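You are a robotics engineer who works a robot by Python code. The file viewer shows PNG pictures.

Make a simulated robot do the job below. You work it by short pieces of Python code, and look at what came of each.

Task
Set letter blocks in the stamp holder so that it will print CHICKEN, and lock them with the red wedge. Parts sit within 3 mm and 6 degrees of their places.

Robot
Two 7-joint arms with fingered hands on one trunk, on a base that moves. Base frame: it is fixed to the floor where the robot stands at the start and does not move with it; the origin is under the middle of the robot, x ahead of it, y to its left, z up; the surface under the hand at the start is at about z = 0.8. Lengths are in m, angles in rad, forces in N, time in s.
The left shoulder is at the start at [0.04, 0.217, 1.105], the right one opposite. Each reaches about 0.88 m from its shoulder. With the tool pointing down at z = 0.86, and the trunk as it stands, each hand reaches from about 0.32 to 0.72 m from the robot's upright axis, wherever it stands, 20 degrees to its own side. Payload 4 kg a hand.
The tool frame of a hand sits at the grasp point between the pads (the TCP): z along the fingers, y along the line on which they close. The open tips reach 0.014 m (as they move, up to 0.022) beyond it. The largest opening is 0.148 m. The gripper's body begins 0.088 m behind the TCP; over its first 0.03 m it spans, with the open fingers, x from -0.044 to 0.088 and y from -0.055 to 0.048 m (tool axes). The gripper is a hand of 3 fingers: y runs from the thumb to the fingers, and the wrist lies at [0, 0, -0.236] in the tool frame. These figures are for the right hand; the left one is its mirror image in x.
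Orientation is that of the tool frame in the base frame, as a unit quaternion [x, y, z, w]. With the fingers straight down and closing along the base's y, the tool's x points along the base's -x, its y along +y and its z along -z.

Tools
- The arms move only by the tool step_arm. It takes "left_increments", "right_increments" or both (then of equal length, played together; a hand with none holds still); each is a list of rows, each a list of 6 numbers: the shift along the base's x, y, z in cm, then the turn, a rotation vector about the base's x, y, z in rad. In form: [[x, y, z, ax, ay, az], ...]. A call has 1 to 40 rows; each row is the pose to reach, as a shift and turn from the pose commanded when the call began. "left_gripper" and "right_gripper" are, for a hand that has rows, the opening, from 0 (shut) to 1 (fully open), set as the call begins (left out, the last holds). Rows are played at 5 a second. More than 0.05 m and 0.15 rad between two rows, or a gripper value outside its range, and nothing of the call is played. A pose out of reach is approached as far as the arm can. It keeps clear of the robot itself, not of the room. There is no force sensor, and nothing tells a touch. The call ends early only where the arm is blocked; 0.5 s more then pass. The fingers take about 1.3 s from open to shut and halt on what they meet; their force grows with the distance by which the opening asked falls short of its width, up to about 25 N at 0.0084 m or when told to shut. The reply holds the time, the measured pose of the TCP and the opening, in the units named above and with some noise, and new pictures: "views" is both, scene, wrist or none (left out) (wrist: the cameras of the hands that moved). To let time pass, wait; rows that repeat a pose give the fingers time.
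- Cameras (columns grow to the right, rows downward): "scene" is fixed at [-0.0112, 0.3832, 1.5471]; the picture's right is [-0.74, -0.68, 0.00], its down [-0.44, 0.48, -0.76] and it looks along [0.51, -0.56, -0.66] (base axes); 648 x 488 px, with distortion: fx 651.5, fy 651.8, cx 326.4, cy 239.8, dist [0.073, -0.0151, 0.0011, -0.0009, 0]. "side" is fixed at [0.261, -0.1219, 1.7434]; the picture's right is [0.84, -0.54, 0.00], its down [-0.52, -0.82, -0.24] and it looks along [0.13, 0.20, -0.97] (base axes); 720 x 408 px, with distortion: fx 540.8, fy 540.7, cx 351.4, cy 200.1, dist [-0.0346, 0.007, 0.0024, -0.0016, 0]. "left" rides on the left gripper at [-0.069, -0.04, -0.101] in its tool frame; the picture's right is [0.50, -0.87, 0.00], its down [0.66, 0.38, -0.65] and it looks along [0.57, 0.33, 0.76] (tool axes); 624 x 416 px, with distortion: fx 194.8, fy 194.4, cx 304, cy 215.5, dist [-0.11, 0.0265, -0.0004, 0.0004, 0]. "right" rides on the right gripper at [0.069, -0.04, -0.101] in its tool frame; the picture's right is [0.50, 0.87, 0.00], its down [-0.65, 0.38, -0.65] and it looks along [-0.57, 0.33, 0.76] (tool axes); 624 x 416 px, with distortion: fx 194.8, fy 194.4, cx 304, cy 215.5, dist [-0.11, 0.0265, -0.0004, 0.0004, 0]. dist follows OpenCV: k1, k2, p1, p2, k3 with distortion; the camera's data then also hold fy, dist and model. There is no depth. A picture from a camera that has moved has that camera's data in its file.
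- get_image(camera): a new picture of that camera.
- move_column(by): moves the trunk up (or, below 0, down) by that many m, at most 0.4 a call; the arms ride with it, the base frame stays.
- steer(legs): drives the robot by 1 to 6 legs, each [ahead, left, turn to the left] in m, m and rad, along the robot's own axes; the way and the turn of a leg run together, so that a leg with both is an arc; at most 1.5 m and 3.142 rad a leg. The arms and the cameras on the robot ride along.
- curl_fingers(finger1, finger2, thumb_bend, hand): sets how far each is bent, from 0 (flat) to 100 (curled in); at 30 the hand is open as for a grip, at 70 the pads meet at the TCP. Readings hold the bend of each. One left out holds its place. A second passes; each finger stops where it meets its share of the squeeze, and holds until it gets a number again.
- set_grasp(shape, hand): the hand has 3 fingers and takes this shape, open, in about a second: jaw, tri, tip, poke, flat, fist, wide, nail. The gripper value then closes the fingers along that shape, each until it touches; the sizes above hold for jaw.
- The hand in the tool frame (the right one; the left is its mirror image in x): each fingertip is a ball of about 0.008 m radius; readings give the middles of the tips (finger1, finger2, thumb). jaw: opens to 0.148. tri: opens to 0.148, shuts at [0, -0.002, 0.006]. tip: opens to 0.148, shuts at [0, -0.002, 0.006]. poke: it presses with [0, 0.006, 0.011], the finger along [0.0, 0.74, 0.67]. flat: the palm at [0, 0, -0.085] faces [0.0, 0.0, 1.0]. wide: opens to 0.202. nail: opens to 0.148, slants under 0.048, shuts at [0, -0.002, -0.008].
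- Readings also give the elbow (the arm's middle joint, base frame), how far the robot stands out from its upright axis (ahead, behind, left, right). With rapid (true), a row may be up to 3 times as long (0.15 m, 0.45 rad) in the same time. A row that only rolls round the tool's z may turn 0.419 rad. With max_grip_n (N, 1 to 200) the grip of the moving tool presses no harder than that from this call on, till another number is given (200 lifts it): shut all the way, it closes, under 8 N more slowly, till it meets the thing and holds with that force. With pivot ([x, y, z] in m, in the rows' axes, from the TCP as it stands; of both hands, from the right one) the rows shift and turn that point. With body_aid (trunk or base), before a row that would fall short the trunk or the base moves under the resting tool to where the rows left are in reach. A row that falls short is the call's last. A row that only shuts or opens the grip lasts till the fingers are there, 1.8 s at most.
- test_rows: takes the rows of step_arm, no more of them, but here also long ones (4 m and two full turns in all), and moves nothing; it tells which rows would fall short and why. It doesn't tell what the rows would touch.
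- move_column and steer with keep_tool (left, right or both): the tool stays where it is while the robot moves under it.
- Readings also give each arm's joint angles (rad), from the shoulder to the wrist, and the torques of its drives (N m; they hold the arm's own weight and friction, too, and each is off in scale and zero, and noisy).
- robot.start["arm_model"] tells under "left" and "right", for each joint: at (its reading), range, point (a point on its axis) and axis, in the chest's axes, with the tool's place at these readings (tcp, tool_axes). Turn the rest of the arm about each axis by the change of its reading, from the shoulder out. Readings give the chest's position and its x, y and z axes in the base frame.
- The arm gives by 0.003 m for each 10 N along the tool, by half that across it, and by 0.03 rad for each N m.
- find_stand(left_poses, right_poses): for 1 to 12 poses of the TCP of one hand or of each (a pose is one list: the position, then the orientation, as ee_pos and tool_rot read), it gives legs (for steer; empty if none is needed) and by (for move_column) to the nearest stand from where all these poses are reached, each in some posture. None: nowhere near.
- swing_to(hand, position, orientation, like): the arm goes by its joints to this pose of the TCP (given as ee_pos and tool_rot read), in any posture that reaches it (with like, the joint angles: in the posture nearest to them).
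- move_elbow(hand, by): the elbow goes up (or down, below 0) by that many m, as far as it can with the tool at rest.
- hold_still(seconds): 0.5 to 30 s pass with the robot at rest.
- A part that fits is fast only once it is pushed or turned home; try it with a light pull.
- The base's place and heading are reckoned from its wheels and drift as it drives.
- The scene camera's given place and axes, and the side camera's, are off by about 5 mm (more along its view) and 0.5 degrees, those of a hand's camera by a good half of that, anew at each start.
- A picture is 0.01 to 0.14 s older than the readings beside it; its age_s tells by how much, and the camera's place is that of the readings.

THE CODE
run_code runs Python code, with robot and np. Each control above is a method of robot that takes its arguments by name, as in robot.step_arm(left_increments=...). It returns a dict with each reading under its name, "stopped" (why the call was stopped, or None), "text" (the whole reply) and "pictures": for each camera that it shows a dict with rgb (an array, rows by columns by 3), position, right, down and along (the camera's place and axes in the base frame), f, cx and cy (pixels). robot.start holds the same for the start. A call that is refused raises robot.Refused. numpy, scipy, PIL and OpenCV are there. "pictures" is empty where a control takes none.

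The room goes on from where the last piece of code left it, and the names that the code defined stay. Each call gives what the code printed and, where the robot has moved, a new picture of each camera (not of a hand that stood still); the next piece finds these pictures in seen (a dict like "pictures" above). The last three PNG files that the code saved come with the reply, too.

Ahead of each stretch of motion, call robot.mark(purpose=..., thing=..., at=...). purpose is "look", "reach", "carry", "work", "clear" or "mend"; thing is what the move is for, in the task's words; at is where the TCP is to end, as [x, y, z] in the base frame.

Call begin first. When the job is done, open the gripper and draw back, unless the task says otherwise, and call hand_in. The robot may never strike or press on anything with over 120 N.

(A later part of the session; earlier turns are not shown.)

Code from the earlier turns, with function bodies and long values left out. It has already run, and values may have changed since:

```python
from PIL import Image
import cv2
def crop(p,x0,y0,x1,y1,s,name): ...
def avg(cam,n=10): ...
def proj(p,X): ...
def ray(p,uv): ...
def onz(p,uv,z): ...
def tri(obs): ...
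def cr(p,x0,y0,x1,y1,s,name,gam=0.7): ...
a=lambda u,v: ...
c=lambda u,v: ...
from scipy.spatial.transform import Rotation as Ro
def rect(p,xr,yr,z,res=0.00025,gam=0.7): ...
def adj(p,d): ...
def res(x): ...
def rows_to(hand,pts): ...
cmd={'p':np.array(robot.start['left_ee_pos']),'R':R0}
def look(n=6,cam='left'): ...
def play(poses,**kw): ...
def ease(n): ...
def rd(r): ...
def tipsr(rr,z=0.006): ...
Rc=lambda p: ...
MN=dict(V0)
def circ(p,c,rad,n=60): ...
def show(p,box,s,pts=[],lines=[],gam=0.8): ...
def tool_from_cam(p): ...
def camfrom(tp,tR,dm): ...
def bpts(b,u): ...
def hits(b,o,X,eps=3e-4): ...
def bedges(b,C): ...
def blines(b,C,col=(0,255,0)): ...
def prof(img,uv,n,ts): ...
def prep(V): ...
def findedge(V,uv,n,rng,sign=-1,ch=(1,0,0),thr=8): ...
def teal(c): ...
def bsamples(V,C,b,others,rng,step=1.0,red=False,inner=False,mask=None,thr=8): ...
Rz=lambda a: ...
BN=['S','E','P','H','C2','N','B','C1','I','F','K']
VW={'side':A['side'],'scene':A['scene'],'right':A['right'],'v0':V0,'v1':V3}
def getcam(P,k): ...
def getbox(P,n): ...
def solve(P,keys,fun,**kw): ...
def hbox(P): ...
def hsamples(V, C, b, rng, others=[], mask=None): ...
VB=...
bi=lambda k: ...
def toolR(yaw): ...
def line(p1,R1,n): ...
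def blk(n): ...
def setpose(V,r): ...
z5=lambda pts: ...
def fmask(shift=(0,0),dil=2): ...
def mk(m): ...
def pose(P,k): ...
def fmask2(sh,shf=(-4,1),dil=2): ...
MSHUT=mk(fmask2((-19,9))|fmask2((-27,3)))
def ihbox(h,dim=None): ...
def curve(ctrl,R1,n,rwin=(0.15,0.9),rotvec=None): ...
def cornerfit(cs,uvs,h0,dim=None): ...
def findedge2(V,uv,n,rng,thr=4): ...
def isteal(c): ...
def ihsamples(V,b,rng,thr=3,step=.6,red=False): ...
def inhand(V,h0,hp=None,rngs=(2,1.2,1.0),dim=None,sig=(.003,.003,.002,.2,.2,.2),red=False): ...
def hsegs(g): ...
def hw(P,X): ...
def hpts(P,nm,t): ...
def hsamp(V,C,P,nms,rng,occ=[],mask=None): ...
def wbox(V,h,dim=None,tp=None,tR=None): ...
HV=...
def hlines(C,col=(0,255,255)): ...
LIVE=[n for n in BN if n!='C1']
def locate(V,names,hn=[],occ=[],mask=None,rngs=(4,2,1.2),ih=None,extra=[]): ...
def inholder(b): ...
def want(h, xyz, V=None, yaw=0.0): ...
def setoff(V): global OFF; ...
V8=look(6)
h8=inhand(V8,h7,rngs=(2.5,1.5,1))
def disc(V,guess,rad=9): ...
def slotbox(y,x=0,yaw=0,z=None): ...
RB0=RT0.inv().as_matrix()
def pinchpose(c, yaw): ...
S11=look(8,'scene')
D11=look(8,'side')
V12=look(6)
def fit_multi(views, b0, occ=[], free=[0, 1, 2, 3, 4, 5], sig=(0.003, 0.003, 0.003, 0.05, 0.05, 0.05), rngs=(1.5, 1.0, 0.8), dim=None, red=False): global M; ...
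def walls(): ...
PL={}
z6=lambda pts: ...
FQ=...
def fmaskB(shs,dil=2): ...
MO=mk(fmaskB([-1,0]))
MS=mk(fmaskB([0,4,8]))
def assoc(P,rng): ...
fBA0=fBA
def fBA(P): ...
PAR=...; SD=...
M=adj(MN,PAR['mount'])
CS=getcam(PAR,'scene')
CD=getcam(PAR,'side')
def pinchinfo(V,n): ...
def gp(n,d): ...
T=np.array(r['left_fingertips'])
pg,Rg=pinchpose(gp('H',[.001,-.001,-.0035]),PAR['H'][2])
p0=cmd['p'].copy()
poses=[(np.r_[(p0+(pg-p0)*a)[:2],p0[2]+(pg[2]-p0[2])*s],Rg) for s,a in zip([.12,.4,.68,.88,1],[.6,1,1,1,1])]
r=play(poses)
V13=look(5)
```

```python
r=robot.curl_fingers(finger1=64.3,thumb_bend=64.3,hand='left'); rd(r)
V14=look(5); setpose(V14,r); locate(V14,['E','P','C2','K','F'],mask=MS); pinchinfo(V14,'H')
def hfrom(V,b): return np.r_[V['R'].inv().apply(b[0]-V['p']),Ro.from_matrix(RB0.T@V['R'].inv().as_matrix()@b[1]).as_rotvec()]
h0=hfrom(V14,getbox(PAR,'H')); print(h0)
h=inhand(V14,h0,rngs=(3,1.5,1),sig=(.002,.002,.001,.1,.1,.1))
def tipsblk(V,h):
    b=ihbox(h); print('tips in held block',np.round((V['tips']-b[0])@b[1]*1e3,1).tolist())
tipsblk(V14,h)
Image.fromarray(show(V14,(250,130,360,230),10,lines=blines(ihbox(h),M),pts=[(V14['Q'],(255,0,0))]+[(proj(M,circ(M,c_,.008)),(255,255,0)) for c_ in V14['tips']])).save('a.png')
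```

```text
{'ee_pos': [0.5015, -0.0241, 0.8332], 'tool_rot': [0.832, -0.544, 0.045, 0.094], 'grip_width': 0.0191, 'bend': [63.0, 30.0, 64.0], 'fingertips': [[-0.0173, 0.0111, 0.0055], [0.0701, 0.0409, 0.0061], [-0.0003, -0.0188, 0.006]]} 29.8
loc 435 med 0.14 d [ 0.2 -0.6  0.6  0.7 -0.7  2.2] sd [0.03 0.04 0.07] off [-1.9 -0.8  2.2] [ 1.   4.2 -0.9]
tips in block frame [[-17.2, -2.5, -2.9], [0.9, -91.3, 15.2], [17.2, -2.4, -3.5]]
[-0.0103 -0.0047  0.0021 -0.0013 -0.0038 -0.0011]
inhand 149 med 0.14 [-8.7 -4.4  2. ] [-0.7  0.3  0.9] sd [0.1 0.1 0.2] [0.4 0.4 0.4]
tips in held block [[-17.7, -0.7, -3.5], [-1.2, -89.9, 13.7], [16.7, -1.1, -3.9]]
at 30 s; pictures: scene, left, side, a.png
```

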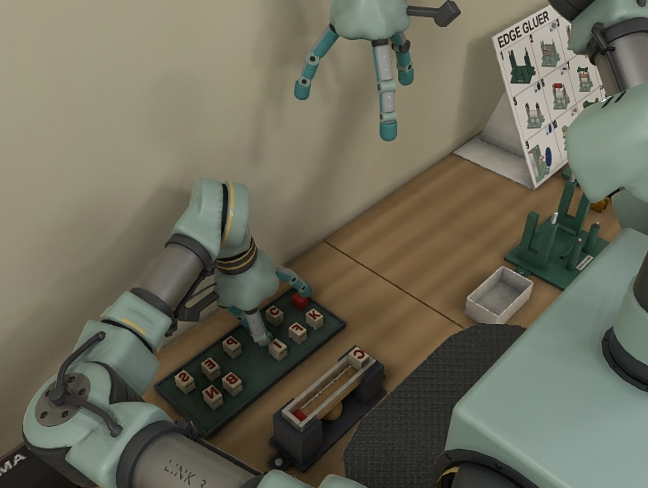

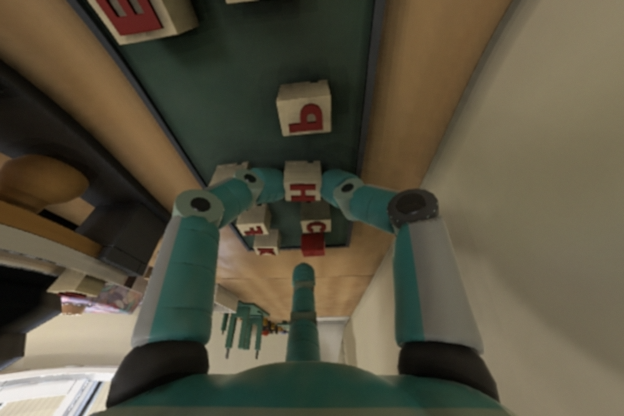

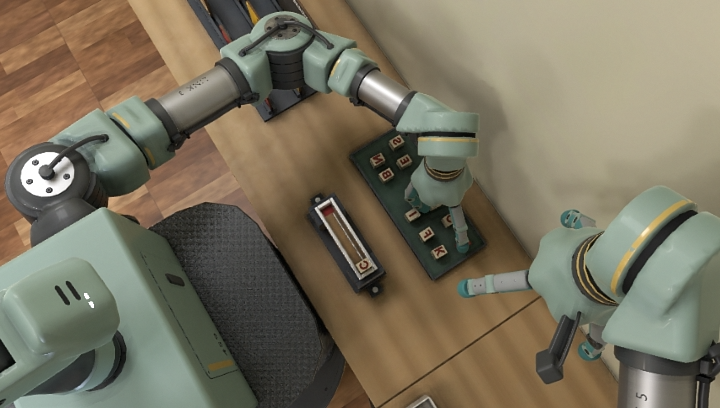

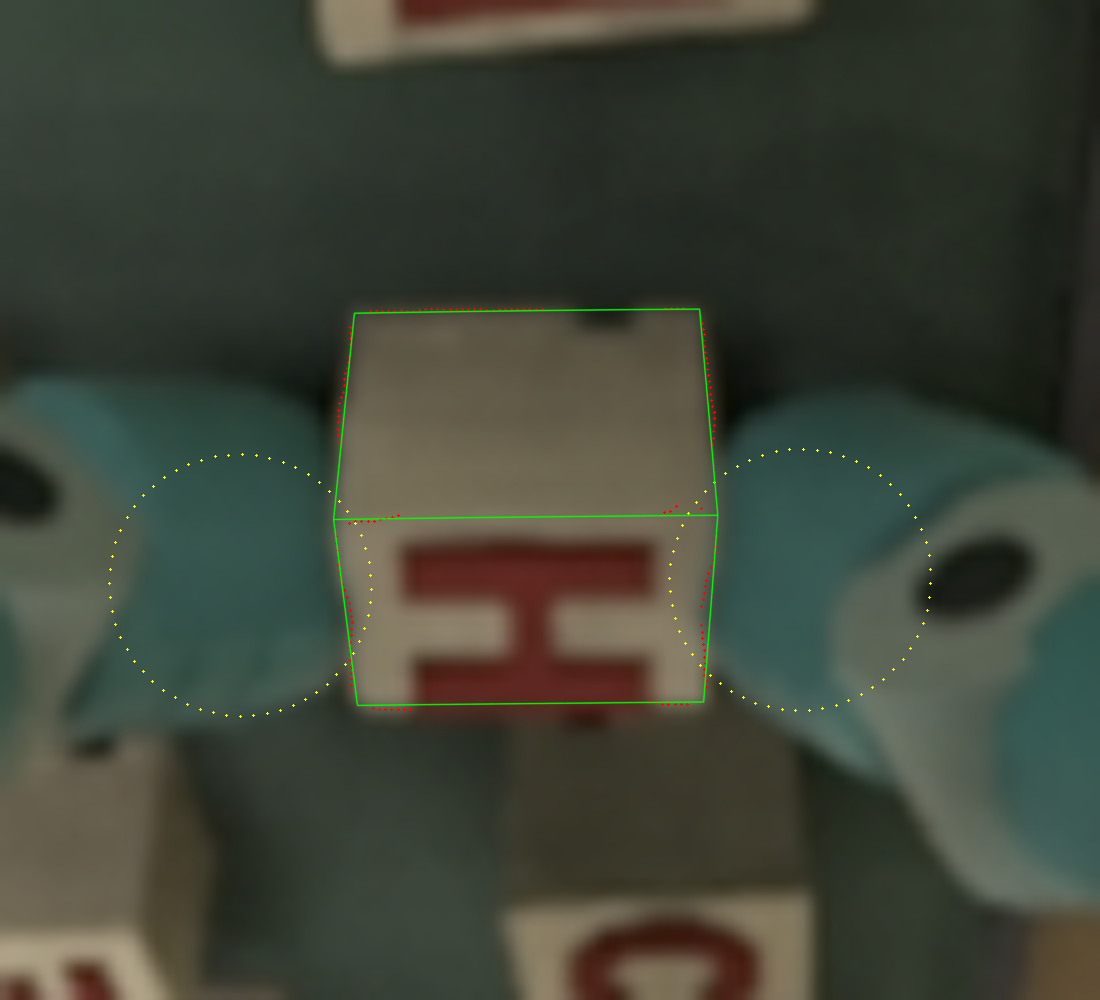

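```python
LIVE.remove('H')
OFFH=(np.array([-.0010,.0002,.0025]),Ro.from_rotvec([0,0,0])); OFF=OFFH
def carry(h,y,n=14,rotvec=None,z=.0245,rwin=(.15,.9),name=''):
    p1,R1=want(h,[0,y,z]); p0=cmd['p'].copy(); zc=p1[2]+.018
    d=(p1-p0)*[1,1,0]; d/=np.linalg.norm(d)
    poses=curve([p0+[0,0,.045],np.r_[(p0+.025*d)[:2],zc],np.r_[(p1-.006*d)[:2],zc],p1],R1,n,rwin=rwin,rotvec=rotvec)
    robot.mark(purpose='carry',thing=name,at=[float(p1[0]),float(p1[1]-.004),float(p1[2]-.013)])
    return play(poses)
def slots(): return list(PL.values())
HN=['no','fo','ni','fi','red','lo','li']
def athold(r,h,rngs=(2.5,1.5,1),sig=(.002,.002,.001,.1,.1,.1),names=('K','F','I','B','N'),dim=None,red=False):
    V=look(6); setpose(V,r)
    h=inhand(V,h,rngs=rngs,sig=sig,dim=dim,red=red); tipsblk(V,h)
    locate(V,names,HN,occ=slots(),mask=MS,ih=h); inholder(wbox(V,h,dim))
    return V,h
def viewhold(V,h,name='a.png',box=(235,60,375,240),s=7,dim=None):
    Image.fromarray(show(V,box,s,lines=(blines(ihbox(h,dim),M) if h is not None else [])+hlines(V['C'])+sum([blines(b,V['C'],(255,160,0)) for b in slots()[-1:]],[]),pts=[(V['LQ'],(255,0,255))]+([(V['Q'],(255,0,0))] if 'Q' in V else []),gam=.75)).save(name)
r=carry(h,-.0345,name='letter block H'); rd(r)
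V15,h15=athold(r,h); viewhold(V15,h15)
```

```text
{'ee_pos': [0.3331, -0.0356, 0.9014], 'tool_rot': [0.857, -0.506, 0.05, 0.083], 'grip_width': 0.0195, 'bend': [63.0, 30.0, 64.0], 'fingertips': [[-0.0188, 0.0105, 0.0064], [0.0701, 0.0409, 0.0061], [-0.0003, -0.0188, 0.006]]} 33.1
inhand 141 med 0.16 [-8.2 -3.9  2.9] [ 2.6 -1.1 -0.8] sd [0.1 0.1 0.3] [0.3 0.5 0.5]
tips in held block [[-17.9, 0.8, -3.5], [1.9, -88.1, 19.7], [16.8, 0.0, -3.5]]
loc 527 med 0.20 d [ 0.2  0.  -1.3 -1.2 -6.9  1.1] sd [0.06 0.17 0.14] off [-1.5 -0.3  2.6] [ 1.4 -7.8  0.1]
top [ -0.5 -35.8  23.8] bottom [  0.1 -34.6   4.5] rot deg [ 3.4 -1.8 -1.7]
at 33 s; pictures: scene, left, side, a.png
```

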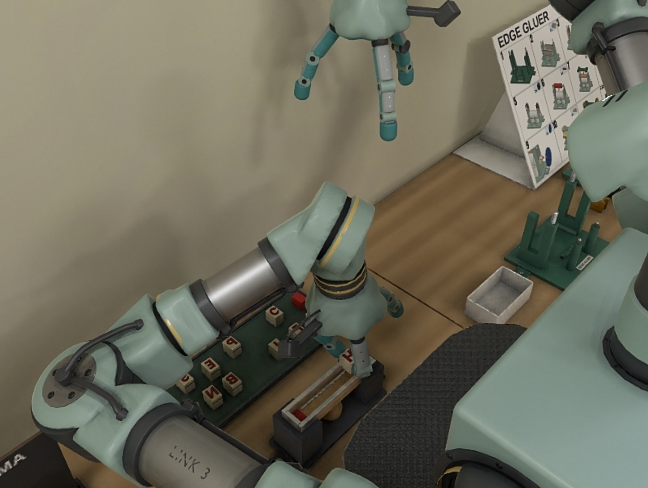

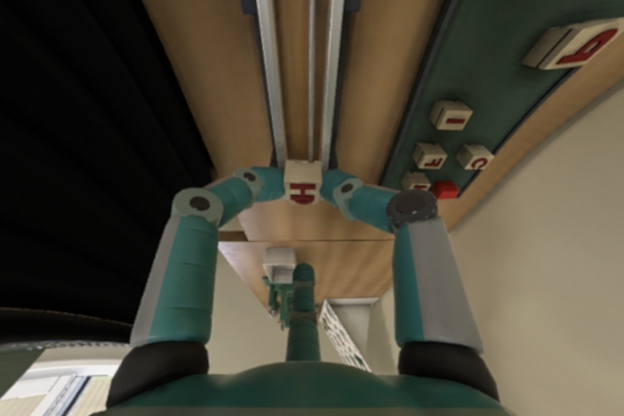

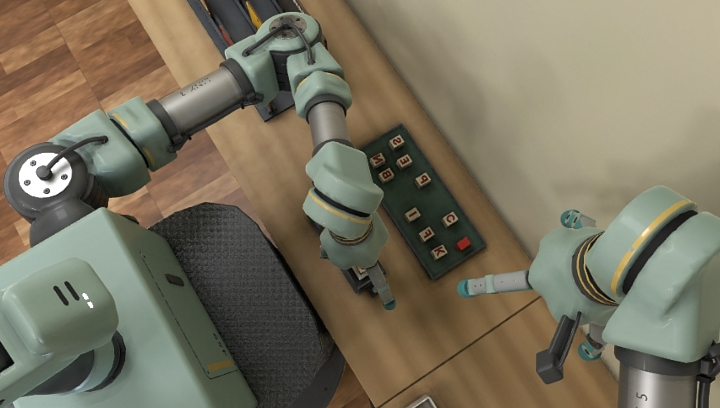

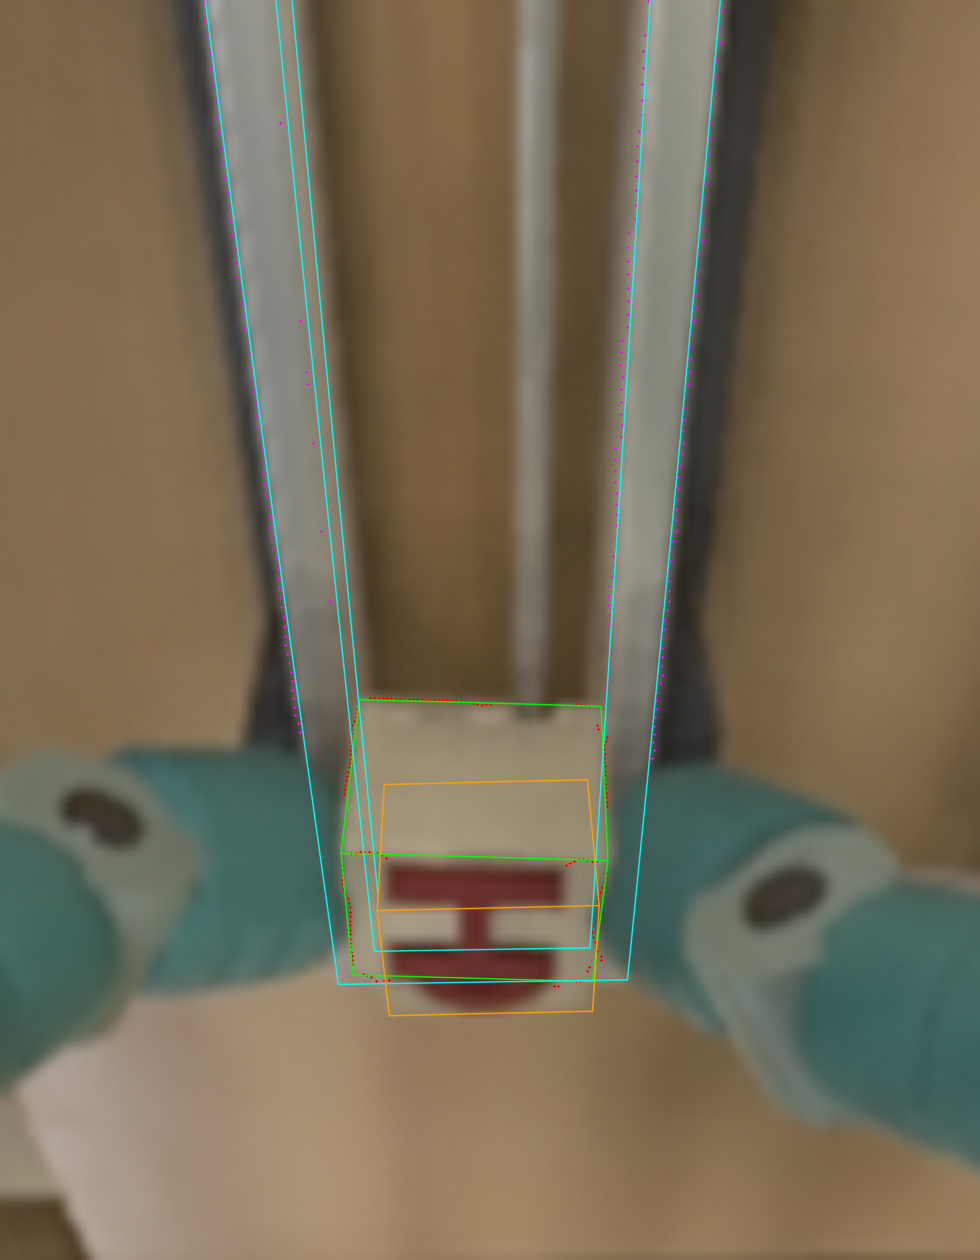

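```python
HN=['no','fo','red','lo','li']; TN=('K','F','I','B','N','P','C2','E','S')
locate(V15,TN,HN,occ=slots(),mask=MS,ih=h15); inholder(wbox(V15,h15)); setoff(V15)
def insert(V,h,yend,zend=.0118,x=0.,y0=None):
    b=wbox(V,h); q=(b[0]-PAR['hold'][[0,1,3]])@Rz(PAR['hold'][2]); y0=q[1] if y0 is None else y0
    seq=[(x,y0,q[2]-.001),(x,y0,.0215),(x,y0,.0175),(x,y0-.0003,zend+.002),(x,y0+(yend-y0)*.35,zend+.0003),(x,y0+(yend-y0)*.75,zend),(x,yend,zend)]
    return play([want(h,s) for s in seq])
r=insert(V15,h15,-.0403); rd(r)
V16,h16=athold(r,h15,names=TN); viewhold(V16,h16)
```

```text
loc 776 med 0.13 d [ 0.3 -0.7 -1.6 -0.4 -2.1  0.5] sd [0.05 0.15 0.12] off [-1.4 -1.   2.3] [ 2.2 -3.  -0.5]
top [ -0.5 -36.5  23.5] bottom [  0.1 -35.3   4.2] rot deg [ 3.5 -1.5 -1.7]
{'ee_pos': [0.3338, -0.0377, 0.8896], 'tool_rot': [0.863, -0.489, 0.056, 0.114], 'grip_width': 0.0196, 'bend': [63.0, 30.0, 63.0], 'fingertips': [[-0.0167, 0.0108, 0.0063], [0.0701, 0.0409, 0.0061], [-0.0003, -0.0188, 0.006]]} 35.1
inhand 137 med 0.10 [-7.6 -3.7  3.1] [ 2.6  0.8 -0.1] sd [0.1 0.1 0.3] [0.4 0.4 0.5]
tips in held block [[-17.1, -0.2, -3.5], [0.1, -87.5, 19.8], [16.8, 0.5, -2.9]]
loc 611 med 0.15 d [ 0.7 -1.1 -0.3 -1.9 -4.1 -0.3] sd [0.04 0.15 0.1 ] off [-1.1  0.   3. ] [ 1.5 -7.2  1.4]
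top [  0.3 -40.   12.4] bottom [ -0.2 -40.   -6.9] rot deg [-0.1  1.6  0.8]
at 35 s; pictures: scene, left, side, a.png
```

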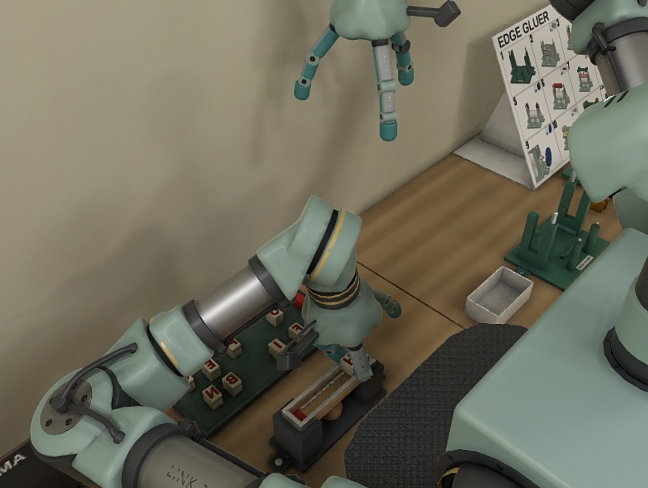

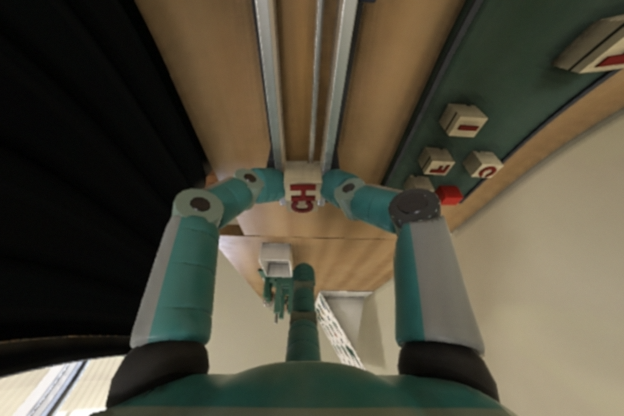

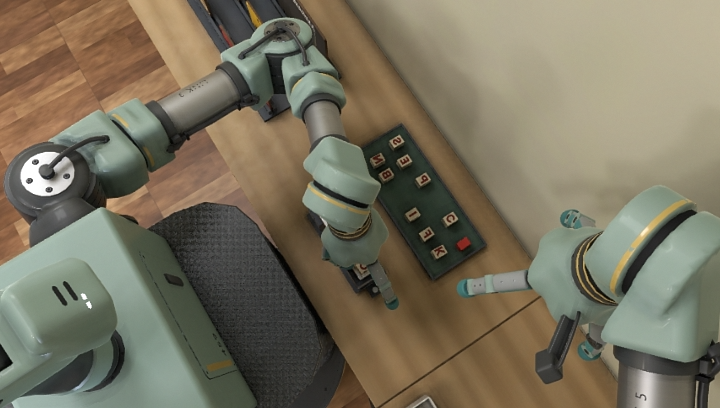

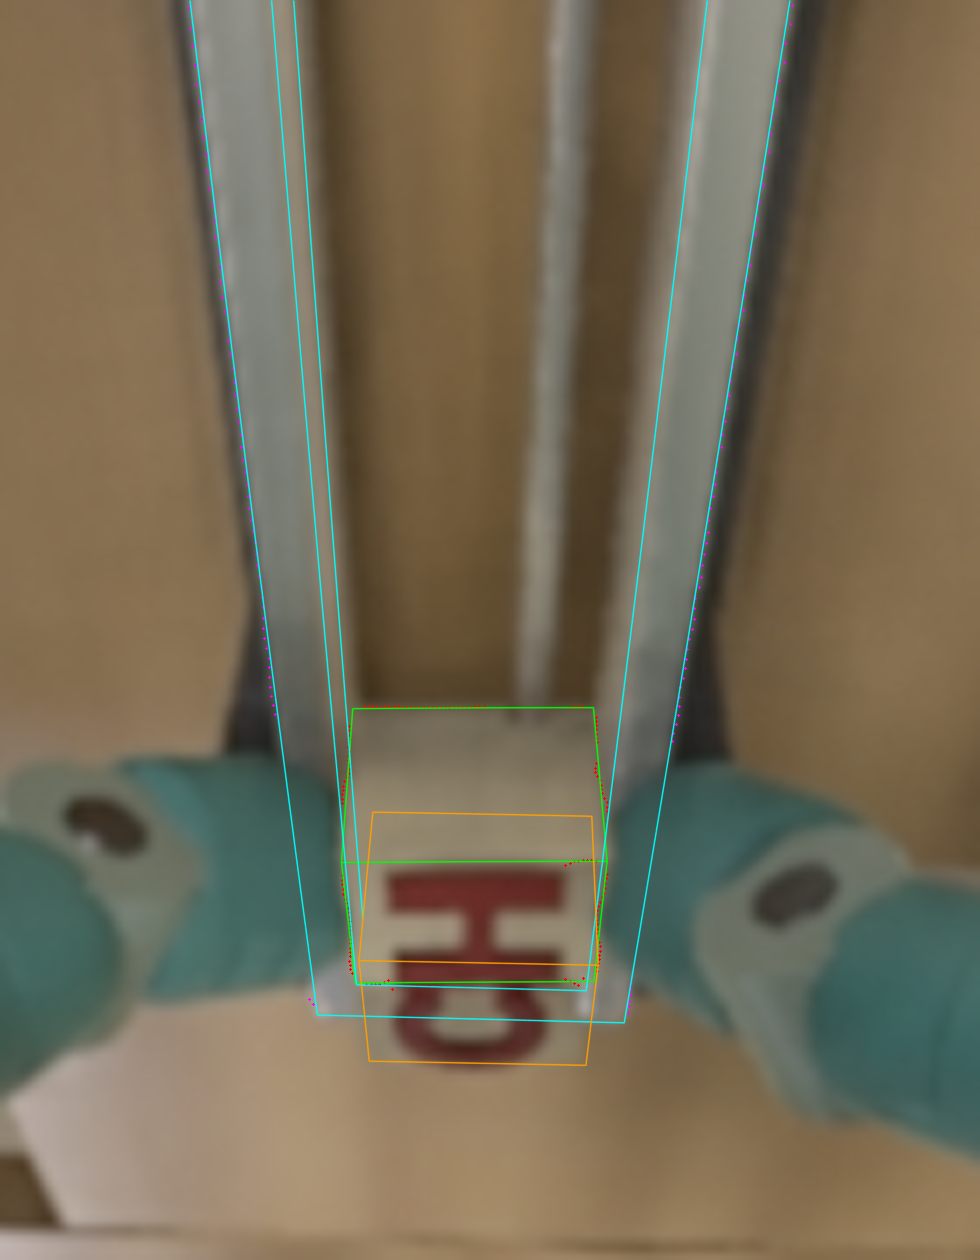

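```python
OFFT=(np.array([-.0017,-.0006,.0024]),Ro.from_rotvec([0,0.002,-.001]))
def release(name,b=61.5):
    robot.mark(purpose='clear',thing=name,at=[float(v) for v in cmd['p']+[0,0,.03]])
    r=robot.curl_fingers(finger1=b,thumb_bend=b,hand='left'); rd(r); return r
def reach(n,name,flip=False,d=(0,-.001,-.0035),nrows=16,dz=0.,rwin=(.15,.75),rotvec=None,test=False):
    global OFF
    OFF=OFFT; s=-1 if flip else 1
    p1,R1=pinchpose(gp(n,[d[0],s*d[1],d[2]+dz]),PAR[n][2]+(np.pi if flip else 0)); p0=cmd['p'].copy()
    dd=(p1-p0)*[1,1,0]; dd/=np.linalg.norm(dd); zc=p0[2]+.032
    ph=p1+[0,0,max(.012-dz,0)]
    poses=curve([np.r_[p0[:2],zc-.004],np.r_[(p0+.05*dd)[:2],zc+.004],np.r_[ph[:2],ph[2]+.045],ph],R1,nrows,rwin=rwin,rotvec=rotvec)
    if dz<.012:
        poses=poses[:-1]; za=poses[-1][0][2]
        poses+=[(np.r_[p1[:2],za+(p1[2]-za)*s],R1) for s in (.3,.6,.85,1)]
    if test: return poses
    robot.mark(purpose='reach',thing=name,at=[float(v) for v in p1-[0,0,dz]])
    return play(poses)
r=release('letter block H')
V17=look(5); setpose(V17,r); locate(V17,TN,HN,occ=slots(),mask=MS,ih=h16)
V17['mask']=MO
b=fit_multi([(V17,V17['C'])],slotbox(-.04,z=.0108),walls(),sig=(.002,.002,.001,.01,.01,.03))
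bI=fit_multi([(V17,V17['C'])],getbox(PAR,'I'),sig=(.002,.002,.0001,.001,.001,.05)); print(bI[0]-blk('I'),np.arctan2(bI[1][1,0],bI[1][0,0])-PAR['I'][2])
print(np.array([p for p,_ in reach('I','',nrows=14,test=True)]))
Image.fromarray(show(V17,(235,100,375,240),7,lines=hlines(V17['C'])+blines(b,V17['C']),gam=.75)).save('a.png')
```

```text
{'ee_pos': [0.3356, -0.0392, 0.8897], 'tool_rot': [0.862, -0.49, 0.056, 0.115], 'grip_width': 0.0243, 'bend': [63.0, 30.0, 61.0], 'fingertips': [[-0.019, 0.0117, 0.0046], [0.0701, 0.0409, 0.0061], [-0.0005, -0.0226, 0.0051]]} 36.2
loc 609 med 0.15 d [-0.3 -0.2 -1.  -1.8 -1.4  0.1] sd [0.04 0.15 0.1 ] off [-0.3 -0.6  2.4] [-0.2 -3.9 -1. ]
n [78] med 0.12 top [  0.5 -38.3  13.3] bottom [  0.2 -38.3  -6. ] rot deg [0.2 0.8 3.2]
n [257] med 0.14 top [123.3 -21.1 -42.2] bottom [123.3 -21.1 -61.5] rot deg [ 0.  -0.   1.2]
[-0.0015 -0.0002  0.0001] 0.02249352698704397
[[ 0.3357 -0.0388  0.8888]
 [ 0.3366 -0.0387  0.8964]
 [ 0.3416 -0.0381  0.908 ]
 [ 0.3555 -0.0362  0.9172]
 [ 0.373  -0.0339  0.919 ]
 [ 0.3905 -0.0316  0.9167]
 [ 0.4074 -0.0294  0.9117]
 [ 0.4238 -0.0273  0.905 ]
 [ 0.4387 -0.0253  0.8956]
 [ 0.4503 -0.0238  0.8822]
 [ 0.457  -0.0229  0.8666]
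 [ 0.4593 -0.0226  0.8541]
 [ 0.4598 -0.0226  0.8465]
 [ 0.4598 -0.0226  0.8421]
 [ 0.4598 -0.0226  0.8377]
 [ 0.4598 -0.0226  0.8341]
 [ 0.4598 -0.0226  0.8319]]
at 36 s; pictures: scene, left, side, a.png
```

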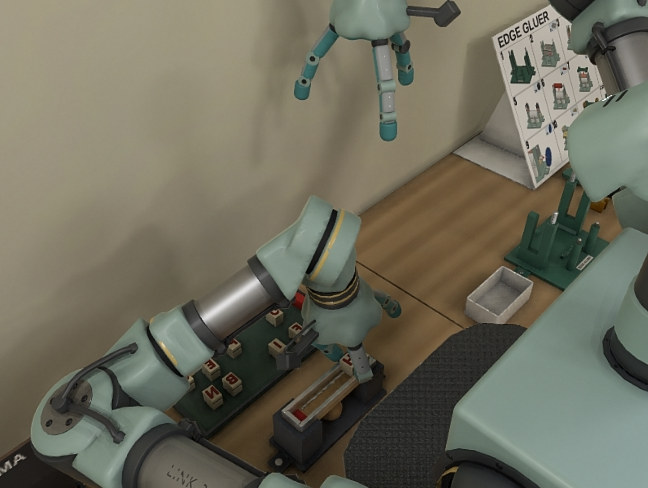

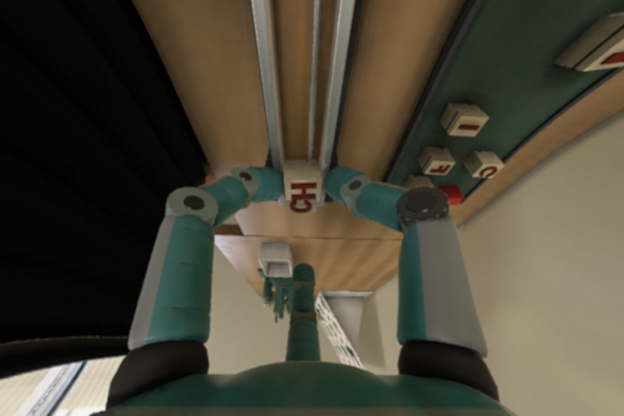

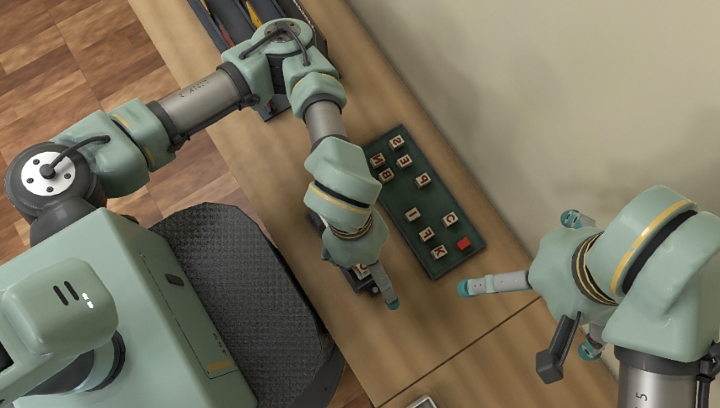

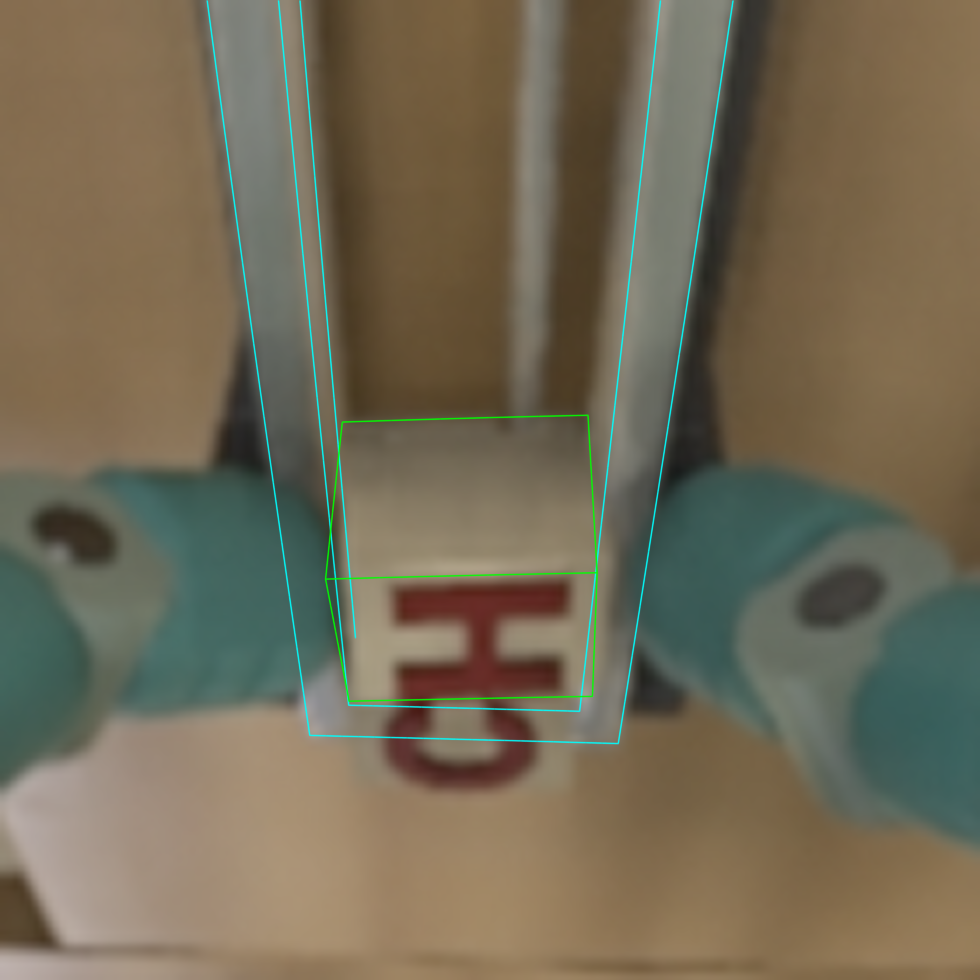

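```python
r=robot.hold_still(seconds=0.6); rd(r)
V18=look(6); setpose(V18,r); locate(V18,('K','F','P','C2'),HN,occ=slots(),mask=MS,ih=h16)
S18=look(6,'scene')
ims=[show(V,(270,145,340,220),8,gam=.9) for V in (V16,V17,V18)]
Image.fromarray(np.hstack(ims)).save('a.png')
Image.fromarray(show(S18,(325,335,385,395),14,gam=.7)).save('b.png')
```

```text
{'ee_pos': [0.3357, -0.0391, 0.8897], 'tool_rot': [0.862, -0.49, 0.056, 0.115], 'grip_width': 0.0248, 'bend': [62.0, 30.0, 61.0], 'fingertips': [[-0.0188, 0.0118, 0.0054], [0.0701, 0.0409, 0.0061], [-0.0005, -0.0226, 0.0051]]} 36.9
loc 541 med 0.13 d [-0.2 -0.6 -1.  -0.8 -1.7  1.3] sd [0.05 0.15 0.1 ] off [-0.1 -0.8  2.3] [ 0.7 -4.2  0.2]
at 37 s; pictures: scene, side, a.png, b.png
```

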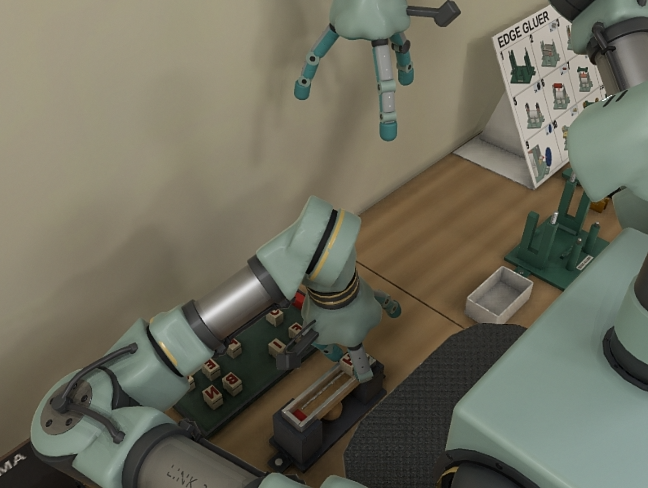

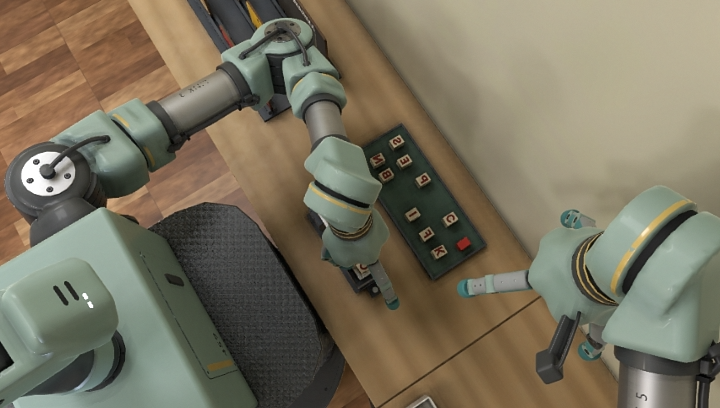

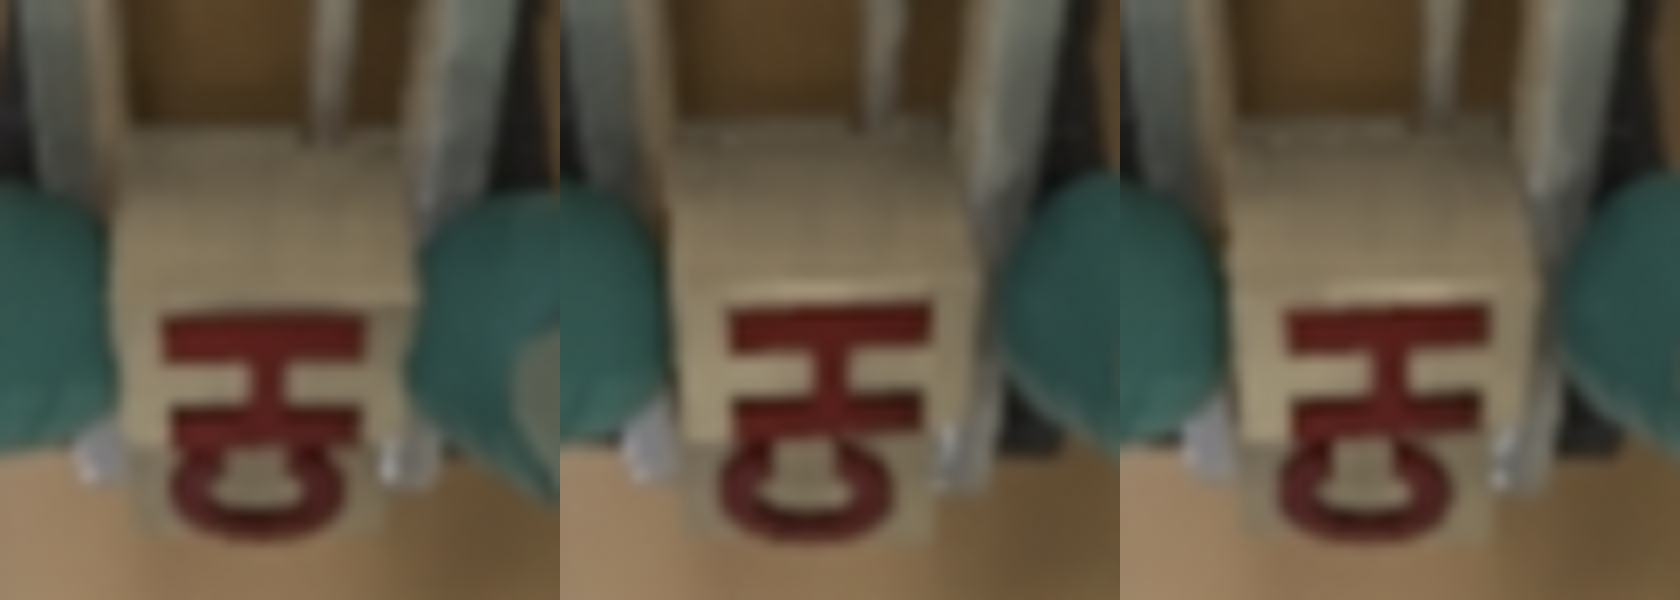

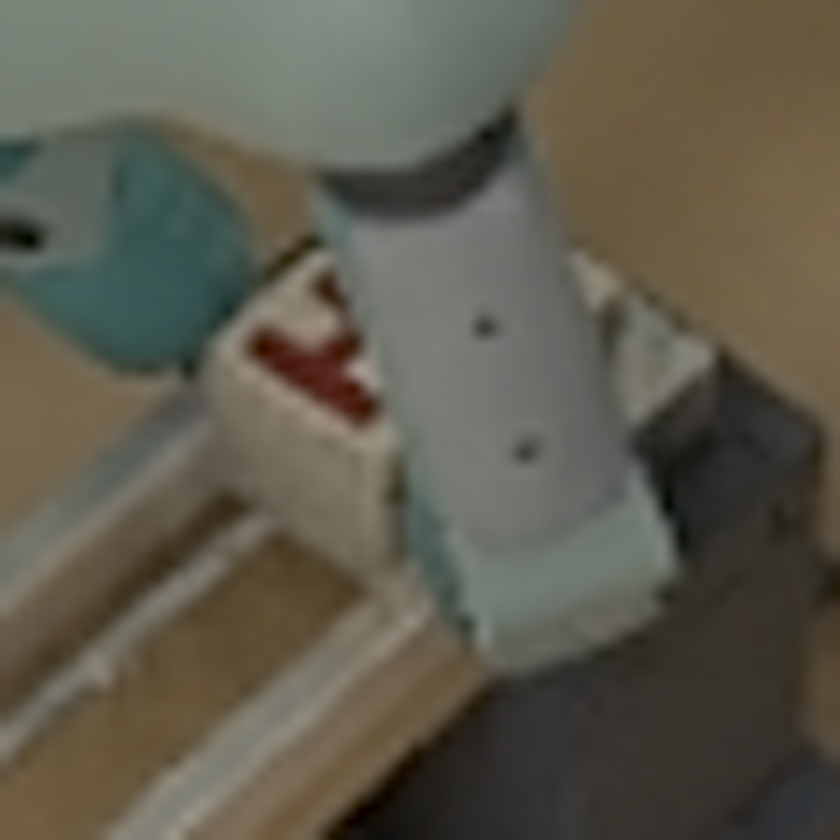

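```python
r=robot.curl_fingers(finger1=59.5,thumb_bend=59.5,hand='left'); rd(r)
V19=look(6); setpose(V19,r); locate(V19,('K','F','P','C2'),HN,occ=slots(),mask=MS,ih=h16)
S19=look(6,'scene')
ims=[show(V,(265,140,345,220),9,gam=.9) for V in (V18,V19)]
Image.fromarray(np.hstack(ims)).save('a.png')
Image.fromarray(show(S19,(325,335,385,395),14,gam=.7)).save('b.png')
```

```text
{'ee_pos': [0.3353, -0.0394, 0.8895], 'tool_rot': [0.862, -0.49, 0.056, 0.115], 'grip_width': 0.0318, 'bend': [61.0, 30.0, 59.0], 'fingertips': [[-0.0211, 0.0129, 0.0052], [0.0701, 0.0409, 0.0061], [0.0007, -0.0287, 0.0059]]} 38.3
loc 511 med 0.13 d [-0.1 -0.5 -1.1 -1.6 -1.   1.4] sd [0.05 0.15 0.1 ] off [-0.4 -1.1  2.1] [-0.  -3.5  0.3]
at 38 s; pictures: scene, left, side, a.png, b.png
```

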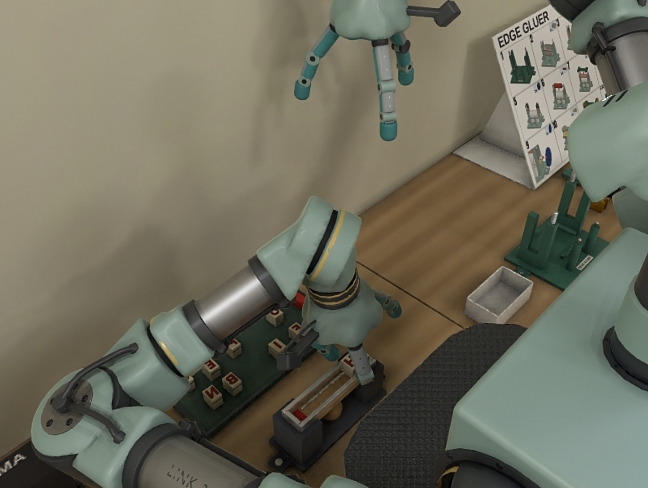

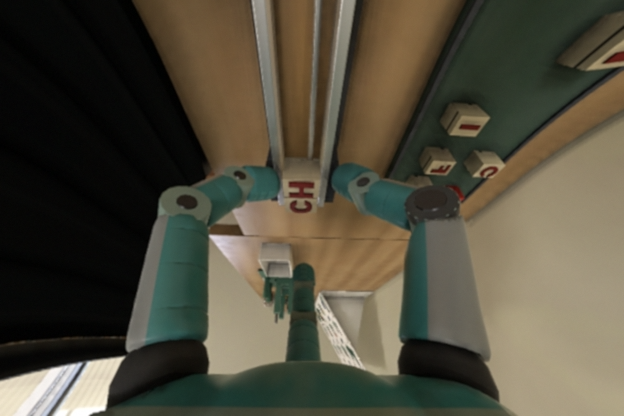

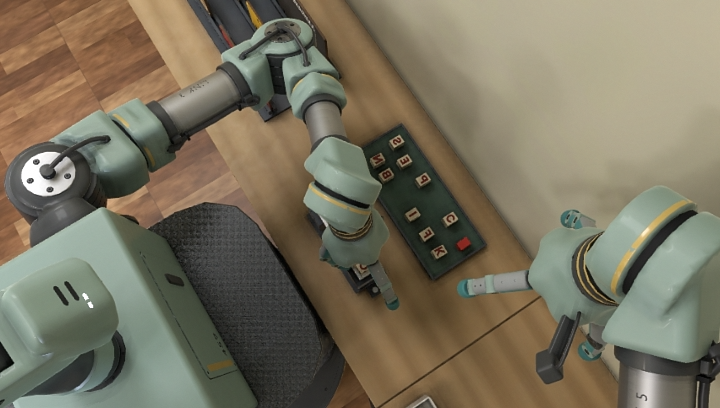

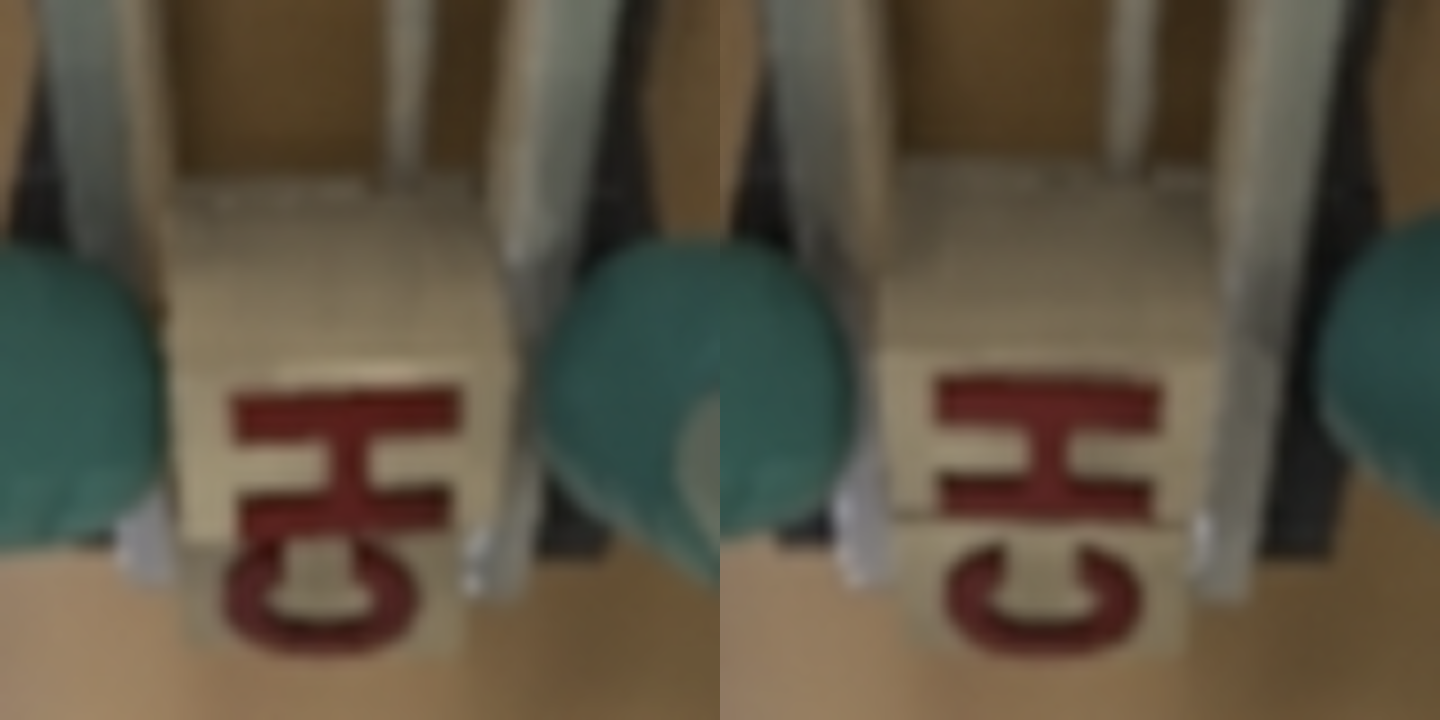

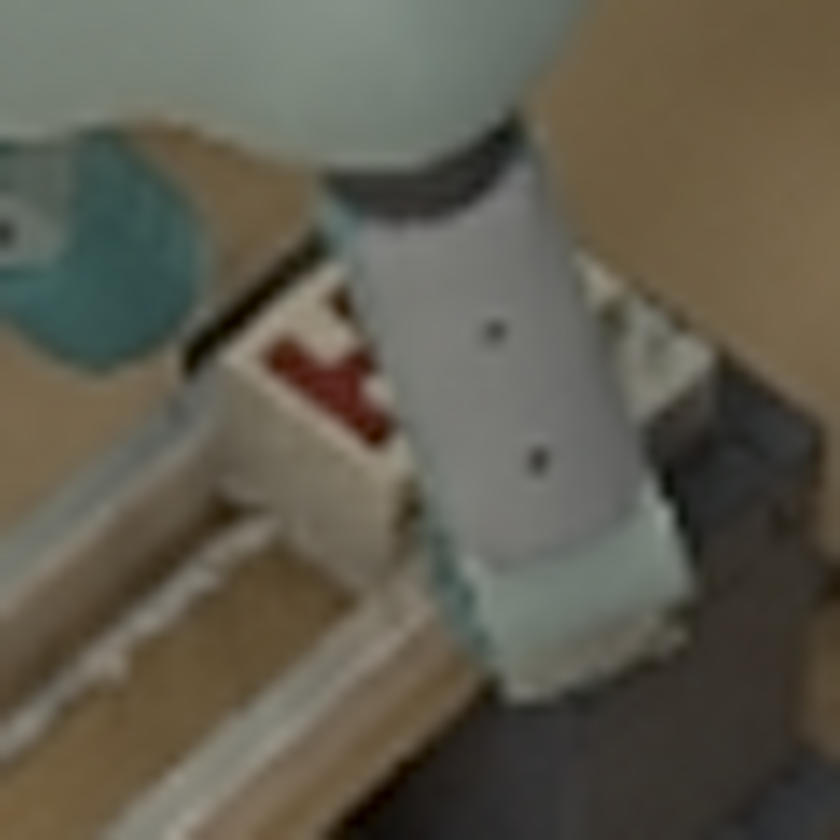

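```python
V19['mask']=MS
def refit(n,views):
    b=fit_multi(views,getbox(PAR,n),sig=(.002,.002,.0001,.001,.001,.05),rngs=(2.5,1.2,.8)); new=np.r_[b[0][:2],np.arctan2(b[1][1,0],b[1][0,0])]; print(n,'moved',np.round((new-PAR[n])*1e3,1)); PAR[n]=new
D19=look(6,'side')
refit('I',[(V19,V19['C']),(D19,CD)])
PL['H']=slotbox(-.0392,z=.0106)
r=reach('I','letter block I',nrows=14); rd(r)
def attray(r,n,names=None):
    V=look(5); setpose(V,r); locate(V,[m for m in (names or LIVE) if m!=n],mask=MS); pinchinfo(V,n); return V
V20=attray(r,'I')
def viewtray(V,n,name='a.png'):
    Image.fromarray(show(V,(220,110,400,260),5,lines=blines(getbox(PAR,n),V['C']),pts=[(proj(M,circ(M,c_,.008)),(255,255,0)) for c_ in V['tips']])).save(name)
viewtray(V20,'I')
def holderpic(name='b.png'):
    S=look(8,'scene'); D=look(8,'side')
    S2=dict(CS);S2['rgb']=S['rgb'];D2=dict(CD);D2['rgb']=D['rgb']
    im=np.vstack([rect(D2,(.310,.357),(-.07,.09),PAR['hold'][3]+.0105,.000125,.9),rect(S2,(.305,.357),(-.07,.09),PAR['hold'][3]+.0105,.000125,.7)])
    Image.fromarray(im).save(name); return S,D
S20,D20=holderpic()
```

```text
n [254, 55] med 0.14 top [123.4 -21.3 -42.3] bottom [123.4 -21.2 -61.6] rot deg [ 0.  -0.   1.3]
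I moved [-1.4 -0.3 23.8]
{'ee_pos': [0.4577, -0.0229, 0.8335], 'tool_rot': [0.867, -0.488, 0.053, 0.089], 'grip_width': 0.0341, 'bend': [59.0, 30.0, 59.0], 'fingertips': [[-0.0241, 0.0131, 0.0061], [0.0701, 0.0409, 0.0061], [0.0007, -0.0287, 0.0059]]} 42.3
loc 593 med 0.16 d [-0.2 -0.1  0.9 -3.2 -2.1 -2.7] sd [0.03 0.02 0.05] off [-1.2 -0.1  2.4] [-1.3 -0.6 -1.2]
tips in block frame [[-22.9, 2.8, -4.0], [0.1, -90.6, 16.0], [25.7, 2.2, -3.6]]
at 42 s; pictures: scene, left, side, a.png, b.png
```

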